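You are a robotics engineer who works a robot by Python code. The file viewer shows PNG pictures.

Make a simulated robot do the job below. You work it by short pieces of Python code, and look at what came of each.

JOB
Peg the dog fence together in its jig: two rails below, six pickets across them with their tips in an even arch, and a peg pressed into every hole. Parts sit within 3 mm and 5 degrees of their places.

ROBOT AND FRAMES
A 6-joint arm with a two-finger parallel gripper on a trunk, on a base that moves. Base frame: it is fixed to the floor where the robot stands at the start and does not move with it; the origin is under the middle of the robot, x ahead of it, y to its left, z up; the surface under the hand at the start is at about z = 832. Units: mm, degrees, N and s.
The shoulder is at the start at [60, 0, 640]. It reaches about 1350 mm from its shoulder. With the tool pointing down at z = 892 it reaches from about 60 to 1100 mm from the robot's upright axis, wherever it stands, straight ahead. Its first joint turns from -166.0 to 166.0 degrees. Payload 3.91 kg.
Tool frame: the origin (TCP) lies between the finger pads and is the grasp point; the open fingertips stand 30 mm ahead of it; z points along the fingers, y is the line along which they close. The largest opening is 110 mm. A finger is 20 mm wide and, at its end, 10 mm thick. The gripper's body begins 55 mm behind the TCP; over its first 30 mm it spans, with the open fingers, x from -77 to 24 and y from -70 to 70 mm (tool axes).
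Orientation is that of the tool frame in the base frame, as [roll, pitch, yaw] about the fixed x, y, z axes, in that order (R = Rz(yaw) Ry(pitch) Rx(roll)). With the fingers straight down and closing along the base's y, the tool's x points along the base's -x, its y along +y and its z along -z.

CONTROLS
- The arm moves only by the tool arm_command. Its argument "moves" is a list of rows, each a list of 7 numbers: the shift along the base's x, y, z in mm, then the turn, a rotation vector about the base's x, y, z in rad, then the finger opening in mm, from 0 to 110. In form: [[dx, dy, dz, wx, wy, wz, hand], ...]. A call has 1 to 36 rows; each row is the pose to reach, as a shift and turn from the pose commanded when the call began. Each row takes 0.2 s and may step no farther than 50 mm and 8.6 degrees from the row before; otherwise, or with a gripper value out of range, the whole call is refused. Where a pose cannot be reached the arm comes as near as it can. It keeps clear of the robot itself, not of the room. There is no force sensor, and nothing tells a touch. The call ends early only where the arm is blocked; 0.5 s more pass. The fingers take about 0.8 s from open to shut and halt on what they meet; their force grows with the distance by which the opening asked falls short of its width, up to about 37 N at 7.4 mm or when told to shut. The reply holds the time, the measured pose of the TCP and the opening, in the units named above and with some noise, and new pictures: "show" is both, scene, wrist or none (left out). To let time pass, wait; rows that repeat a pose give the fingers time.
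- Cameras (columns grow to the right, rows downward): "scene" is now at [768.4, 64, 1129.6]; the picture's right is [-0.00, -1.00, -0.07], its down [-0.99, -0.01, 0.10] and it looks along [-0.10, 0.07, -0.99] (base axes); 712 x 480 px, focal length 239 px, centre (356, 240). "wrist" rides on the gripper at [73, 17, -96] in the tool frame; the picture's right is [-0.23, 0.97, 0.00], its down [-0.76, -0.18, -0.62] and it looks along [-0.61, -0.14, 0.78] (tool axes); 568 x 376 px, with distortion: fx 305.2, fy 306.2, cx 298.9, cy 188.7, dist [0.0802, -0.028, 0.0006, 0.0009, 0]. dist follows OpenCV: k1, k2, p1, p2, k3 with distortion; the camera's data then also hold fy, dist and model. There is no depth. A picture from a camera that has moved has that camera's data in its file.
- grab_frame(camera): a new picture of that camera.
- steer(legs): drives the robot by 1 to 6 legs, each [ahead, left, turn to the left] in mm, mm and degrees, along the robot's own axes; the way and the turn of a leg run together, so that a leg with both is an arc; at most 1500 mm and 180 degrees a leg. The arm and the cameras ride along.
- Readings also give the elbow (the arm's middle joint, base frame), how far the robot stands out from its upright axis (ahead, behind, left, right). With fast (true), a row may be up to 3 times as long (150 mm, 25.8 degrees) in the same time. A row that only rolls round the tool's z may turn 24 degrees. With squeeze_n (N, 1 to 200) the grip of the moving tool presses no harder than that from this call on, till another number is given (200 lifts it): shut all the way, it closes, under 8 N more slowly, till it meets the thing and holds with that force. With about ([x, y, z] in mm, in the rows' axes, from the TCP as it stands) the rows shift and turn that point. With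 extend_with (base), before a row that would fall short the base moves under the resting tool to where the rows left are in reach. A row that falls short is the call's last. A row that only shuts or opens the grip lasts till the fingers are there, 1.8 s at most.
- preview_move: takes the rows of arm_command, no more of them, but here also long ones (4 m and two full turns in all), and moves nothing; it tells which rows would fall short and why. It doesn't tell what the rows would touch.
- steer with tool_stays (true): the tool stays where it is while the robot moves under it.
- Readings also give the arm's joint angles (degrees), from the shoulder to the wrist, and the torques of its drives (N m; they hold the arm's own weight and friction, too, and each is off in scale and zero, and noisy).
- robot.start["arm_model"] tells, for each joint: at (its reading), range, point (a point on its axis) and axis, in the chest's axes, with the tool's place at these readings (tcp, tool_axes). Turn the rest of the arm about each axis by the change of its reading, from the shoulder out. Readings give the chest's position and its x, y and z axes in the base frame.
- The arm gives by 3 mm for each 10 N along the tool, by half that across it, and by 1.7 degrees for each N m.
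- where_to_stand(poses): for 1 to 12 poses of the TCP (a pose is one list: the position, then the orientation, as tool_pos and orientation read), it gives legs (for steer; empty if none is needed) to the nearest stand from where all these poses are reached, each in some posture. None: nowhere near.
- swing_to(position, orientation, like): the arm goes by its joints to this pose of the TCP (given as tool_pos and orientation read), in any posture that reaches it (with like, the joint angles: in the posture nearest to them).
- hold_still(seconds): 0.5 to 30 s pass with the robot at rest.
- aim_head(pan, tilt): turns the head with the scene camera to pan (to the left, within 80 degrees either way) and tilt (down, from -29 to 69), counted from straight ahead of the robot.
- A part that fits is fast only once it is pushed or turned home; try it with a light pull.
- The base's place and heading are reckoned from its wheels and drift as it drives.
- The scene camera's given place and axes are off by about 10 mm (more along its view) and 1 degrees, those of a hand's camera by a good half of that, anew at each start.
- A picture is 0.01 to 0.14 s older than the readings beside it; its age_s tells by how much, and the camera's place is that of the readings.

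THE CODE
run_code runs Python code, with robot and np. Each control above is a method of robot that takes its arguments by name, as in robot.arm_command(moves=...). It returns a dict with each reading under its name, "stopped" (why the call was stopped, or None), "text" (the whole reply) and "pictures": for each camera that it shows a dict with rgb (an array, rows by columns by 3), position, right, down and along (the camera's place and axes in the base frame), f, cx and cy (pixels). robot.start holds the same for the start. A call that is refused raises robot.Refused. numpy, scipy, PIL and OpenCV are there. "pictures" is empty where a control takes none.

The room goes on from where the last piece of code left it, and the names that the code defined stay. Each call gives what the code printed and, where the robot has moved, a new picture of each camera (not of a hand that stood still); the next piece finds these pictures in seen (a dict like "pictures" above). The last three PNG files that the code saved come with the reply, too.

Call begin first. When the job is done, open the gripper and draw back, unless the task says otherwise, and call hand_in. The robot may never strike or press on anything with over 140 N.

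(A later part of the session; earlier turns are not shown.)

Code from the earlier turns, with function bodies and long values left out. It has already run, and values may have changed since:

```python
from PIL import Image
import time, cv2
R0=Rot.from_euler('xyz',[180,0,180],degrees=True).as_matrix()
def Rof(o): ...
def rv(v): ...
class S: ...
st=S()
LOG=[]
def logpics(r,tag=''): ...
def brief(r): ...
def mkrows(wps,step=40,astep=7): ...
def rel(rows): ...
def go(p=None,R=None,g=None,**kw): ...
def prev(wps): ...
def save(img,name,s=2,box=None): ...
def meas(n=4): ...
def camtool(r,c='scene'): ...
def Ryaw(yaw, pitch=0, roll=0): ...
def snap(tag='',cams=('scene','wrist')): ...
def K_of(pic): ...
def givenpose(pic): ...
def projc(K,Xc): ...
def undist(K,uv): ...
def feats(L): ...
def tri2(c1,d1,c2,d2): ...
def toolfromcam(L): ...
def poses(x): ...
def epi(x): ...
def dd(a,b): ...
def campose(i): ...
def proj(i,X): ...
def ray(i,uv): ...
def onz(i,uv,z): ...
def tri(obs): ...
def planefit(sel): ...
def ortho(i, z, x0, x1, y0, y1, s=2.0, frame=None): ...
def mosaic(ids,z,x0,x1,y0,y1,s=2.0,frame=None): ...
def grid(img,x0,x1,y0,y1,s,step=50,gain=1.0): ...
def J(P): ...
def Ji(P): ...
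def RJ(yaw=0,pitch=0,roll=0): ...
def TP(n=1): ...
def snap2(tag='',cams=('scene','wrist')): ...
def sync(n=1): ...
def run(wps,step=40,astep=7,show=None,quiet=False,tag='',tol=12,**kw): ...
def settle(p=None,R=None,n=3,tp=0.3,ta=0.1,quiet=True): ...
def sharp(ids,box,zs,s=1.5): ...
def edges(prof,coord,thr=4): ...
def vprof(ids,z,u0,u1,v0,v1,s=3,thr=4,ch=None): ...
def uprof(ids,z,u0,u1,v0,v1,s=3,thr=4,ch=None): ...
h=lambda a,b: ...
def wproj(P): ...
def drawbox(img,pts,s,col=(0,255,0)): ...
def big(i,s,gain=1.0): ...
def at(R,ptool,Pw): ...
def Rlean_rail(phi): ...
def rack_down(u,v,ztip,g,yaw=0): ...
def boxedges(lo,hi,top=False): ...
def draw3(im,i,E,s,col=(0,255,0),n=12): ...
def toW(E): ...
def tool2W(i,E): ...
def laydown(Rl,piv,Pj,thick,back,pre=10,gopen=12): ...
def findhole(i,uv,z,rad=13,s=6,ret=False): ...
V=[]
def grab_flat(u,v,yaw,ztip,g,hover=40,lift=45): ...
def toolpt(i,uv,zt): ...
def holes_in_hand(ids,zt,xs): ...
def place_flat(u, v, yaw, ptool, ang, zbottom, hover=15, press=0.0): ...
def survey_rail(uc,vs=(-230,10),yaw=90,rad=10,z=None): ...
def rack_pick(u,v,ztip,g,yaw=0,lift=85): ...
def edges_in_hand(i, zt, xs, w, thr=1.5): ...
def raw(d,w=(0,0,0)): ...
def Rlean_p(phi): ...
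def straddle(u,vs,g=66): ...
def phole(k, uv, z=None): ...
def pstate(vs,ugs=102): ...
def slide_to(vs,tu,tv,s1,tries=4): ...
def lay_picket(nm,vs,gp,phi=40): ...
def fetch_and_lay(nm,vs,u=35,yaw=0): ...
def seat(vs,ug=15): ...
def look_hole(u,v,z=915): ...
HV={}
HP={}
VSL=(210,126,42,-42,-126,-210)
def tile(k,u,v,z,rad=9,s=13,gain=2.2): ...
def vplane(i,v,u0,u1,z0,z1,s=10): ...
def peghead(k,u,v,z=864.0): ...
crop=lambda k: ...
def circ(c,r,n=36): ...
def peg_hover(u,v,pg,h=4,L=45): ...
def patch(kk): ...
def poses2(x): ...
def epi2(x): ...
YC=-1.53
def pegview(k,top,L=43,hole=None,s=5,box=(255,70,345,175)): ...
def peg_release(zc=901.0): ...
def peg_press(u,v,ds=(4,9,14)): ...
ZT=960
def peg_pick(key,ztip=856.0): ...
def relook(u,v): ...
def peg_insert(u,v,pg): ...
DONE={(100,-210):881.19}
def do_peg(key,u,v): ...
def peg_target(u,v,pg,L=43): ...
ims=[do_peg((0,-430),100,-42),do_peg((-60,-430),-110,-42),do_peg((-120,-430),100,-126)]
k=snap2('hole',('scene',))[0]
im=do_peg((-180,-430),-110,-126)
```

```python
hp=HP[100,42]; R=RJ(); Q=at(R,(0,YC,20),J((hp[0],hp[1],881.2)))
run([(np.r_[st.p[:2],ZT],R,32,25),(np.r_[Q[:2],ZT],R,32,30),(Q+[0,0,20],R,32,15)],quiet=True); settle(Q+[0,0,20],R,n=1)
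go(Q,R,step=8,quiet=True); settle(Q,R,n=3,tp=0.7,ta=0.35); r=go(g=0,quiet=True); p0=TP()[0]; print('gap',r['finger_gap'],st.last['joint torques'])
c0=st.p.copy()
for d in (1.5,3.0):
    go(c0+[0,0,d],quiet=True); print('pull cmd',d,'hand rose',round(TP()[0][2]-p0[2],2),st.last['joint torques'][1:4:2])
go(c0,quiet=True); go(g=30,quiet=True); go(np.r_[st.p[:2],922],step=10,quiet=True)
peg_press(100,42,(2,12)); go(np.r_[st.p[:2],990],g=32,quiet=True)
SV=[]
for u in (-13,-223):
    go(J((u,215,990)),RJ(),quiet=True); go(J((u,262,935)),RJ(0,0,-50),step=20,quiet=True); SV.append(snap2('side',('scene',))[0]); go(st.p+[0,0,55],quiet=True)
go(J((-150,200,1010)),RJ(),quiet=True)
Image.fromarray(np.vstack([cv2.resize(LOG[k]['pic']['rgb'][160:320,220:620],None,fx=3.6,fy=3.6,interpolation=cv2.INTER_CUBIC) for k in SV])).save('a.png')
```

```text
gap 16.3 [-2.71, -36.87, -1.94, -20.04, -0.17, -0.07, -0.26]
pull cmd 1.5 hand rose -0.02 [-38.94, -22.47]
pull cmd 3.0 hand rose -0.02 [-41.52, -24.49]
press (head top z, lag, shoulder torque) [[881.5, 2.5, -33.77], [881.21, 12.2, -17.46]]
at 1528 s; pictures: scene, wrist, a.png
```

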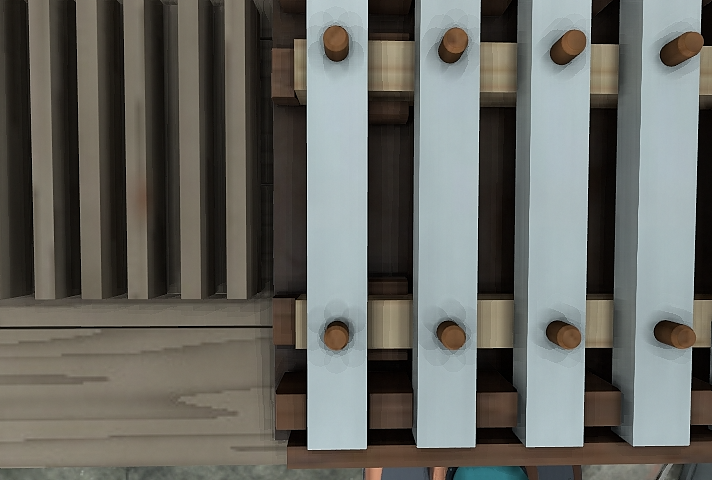

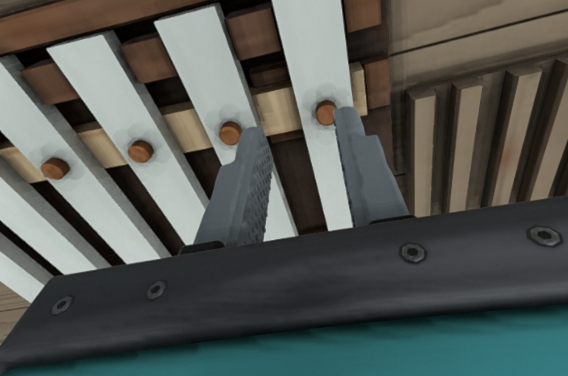

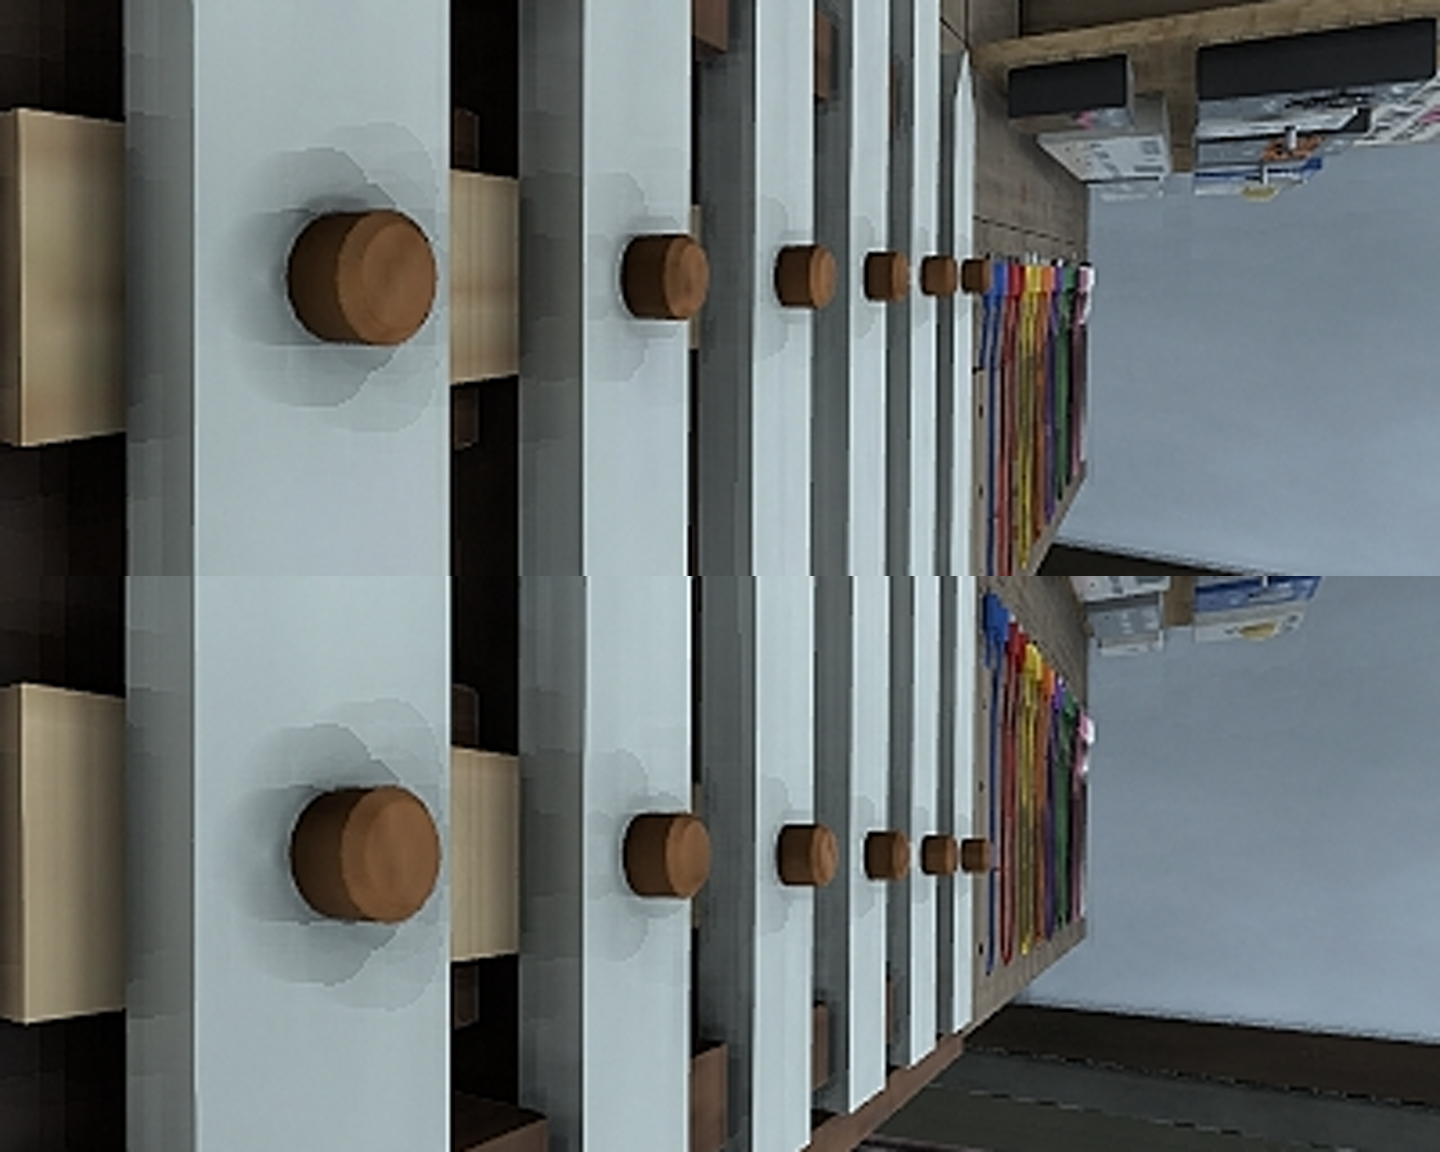

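```python
go(g=110,quiet=True); FV=[]
for p in [(-60,130,1080),(-60,-130,1080),(20,0,1080),(-170,0,1080)]:
    go(J(p),RJ(),quiet=True); FV.append(snap2('final',('scene',))[0])
for v in VSL:
    e=[[x for x in vprof(FV,869.2,u-15,u+15,v-27,v+27,thr=3)] for u in (-175,175)]
    cs=[(max(q,key=lambda t:t[1])[0]+min(q,key=lambda t:t[1])[0])/2 for q in e]
    tip=max(uprof(FV,869.2,195,310,v-2,v+2,thr=3),key=lambda t:t[1])[0]; foot=min(uprof(FV,869.2,-210,-190,v-10,v+10,thr=3),key=lambda t:t[1])[0]
    print('picket',v,'centre near/far',np.round(cs,1),'foot',foot,'tip',tip)
for u in (100,-110):
    print('rail',u,[np.round((max(q,key=lambda t:t[1])[0]+min(q,key=lambda t:t[1])[0])/2,1) for q in (uprof([FV[2] if u>0 else FV[3]],853.2,u-24,u+24,v-5,v+5,thr=2) for v in (0,))])
box=(-240,320,-290,290)
Image.fromarray(grid(mosaic(FV,869.2,*box,1.8,J),*box,1.8,step=50,gain=1.1)).save('a.png')
go([620,380,1207],R0,quiet=True); k=snap2('final',('scene',))[0]
box=(-250,400,600,900)
Image.fromarray(np.hstack([ortho(q,860,*box,1.3,J)[0] for q in (4,k)])).save('b.png')
go([600,55,1180],R0); snap2('end')
```

```text
picket 210 centre near/far [209.6 209.8] foot -198.9 tip 215.1
picket 126 centre near/far [126.2 125.8] foot -198.4 tip 262.5
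picket 42 centre near/far [42.4 42.4] foot -199.0 tip 288.0
picket -42 centre near/far [-41.5 -41.6] foot -199.3 tip 287.5
picket -126 centre near/far [-125.4 -125.8] foot -199.1 tip 261.9
picket -210 centre near/far [-210.  -209.3] foot -199.0 tip 215.3
rail 100 [np.float64(100.4)]
rail -110 [np.float64(-109.8)]
t 1547.3 pos [600.0, 52.8, 1180.0] ori [179.8, 0.1, 179.9] gap 109.5 stopped None | err [ 0.  -2.2  0. ] q [-5.6, -3.4, 0.0, 82.2, 0.0, 101.0, 5.7]
at 1549 s; pictures: scene, wrist, a.png, b.png
```

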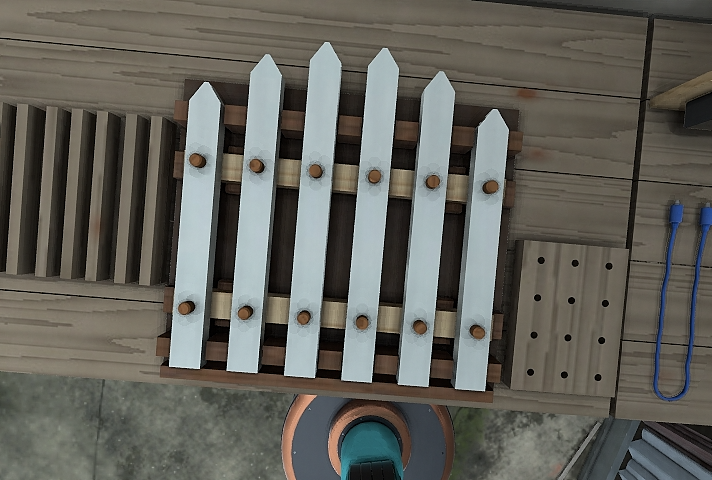

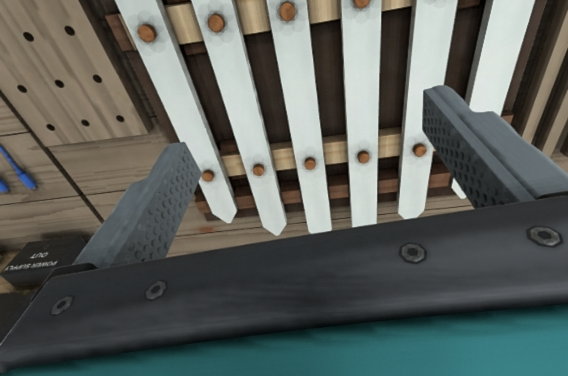

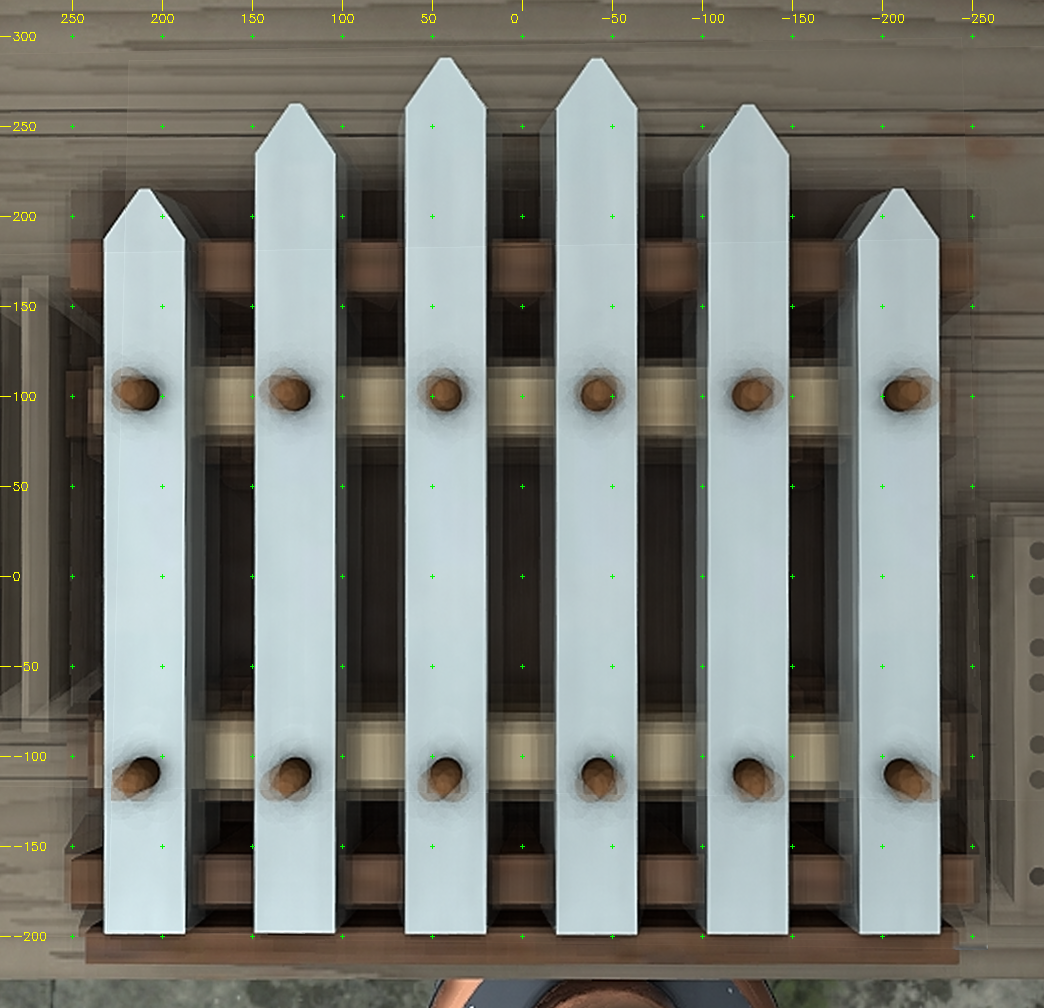

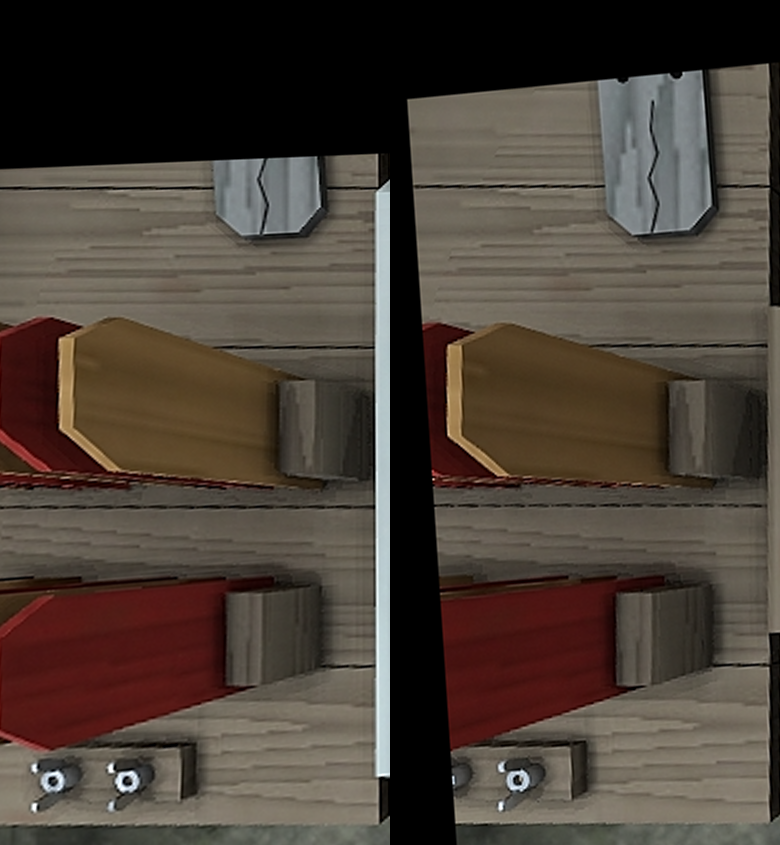

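Request:
hand_in()

```text
Handed in.
```

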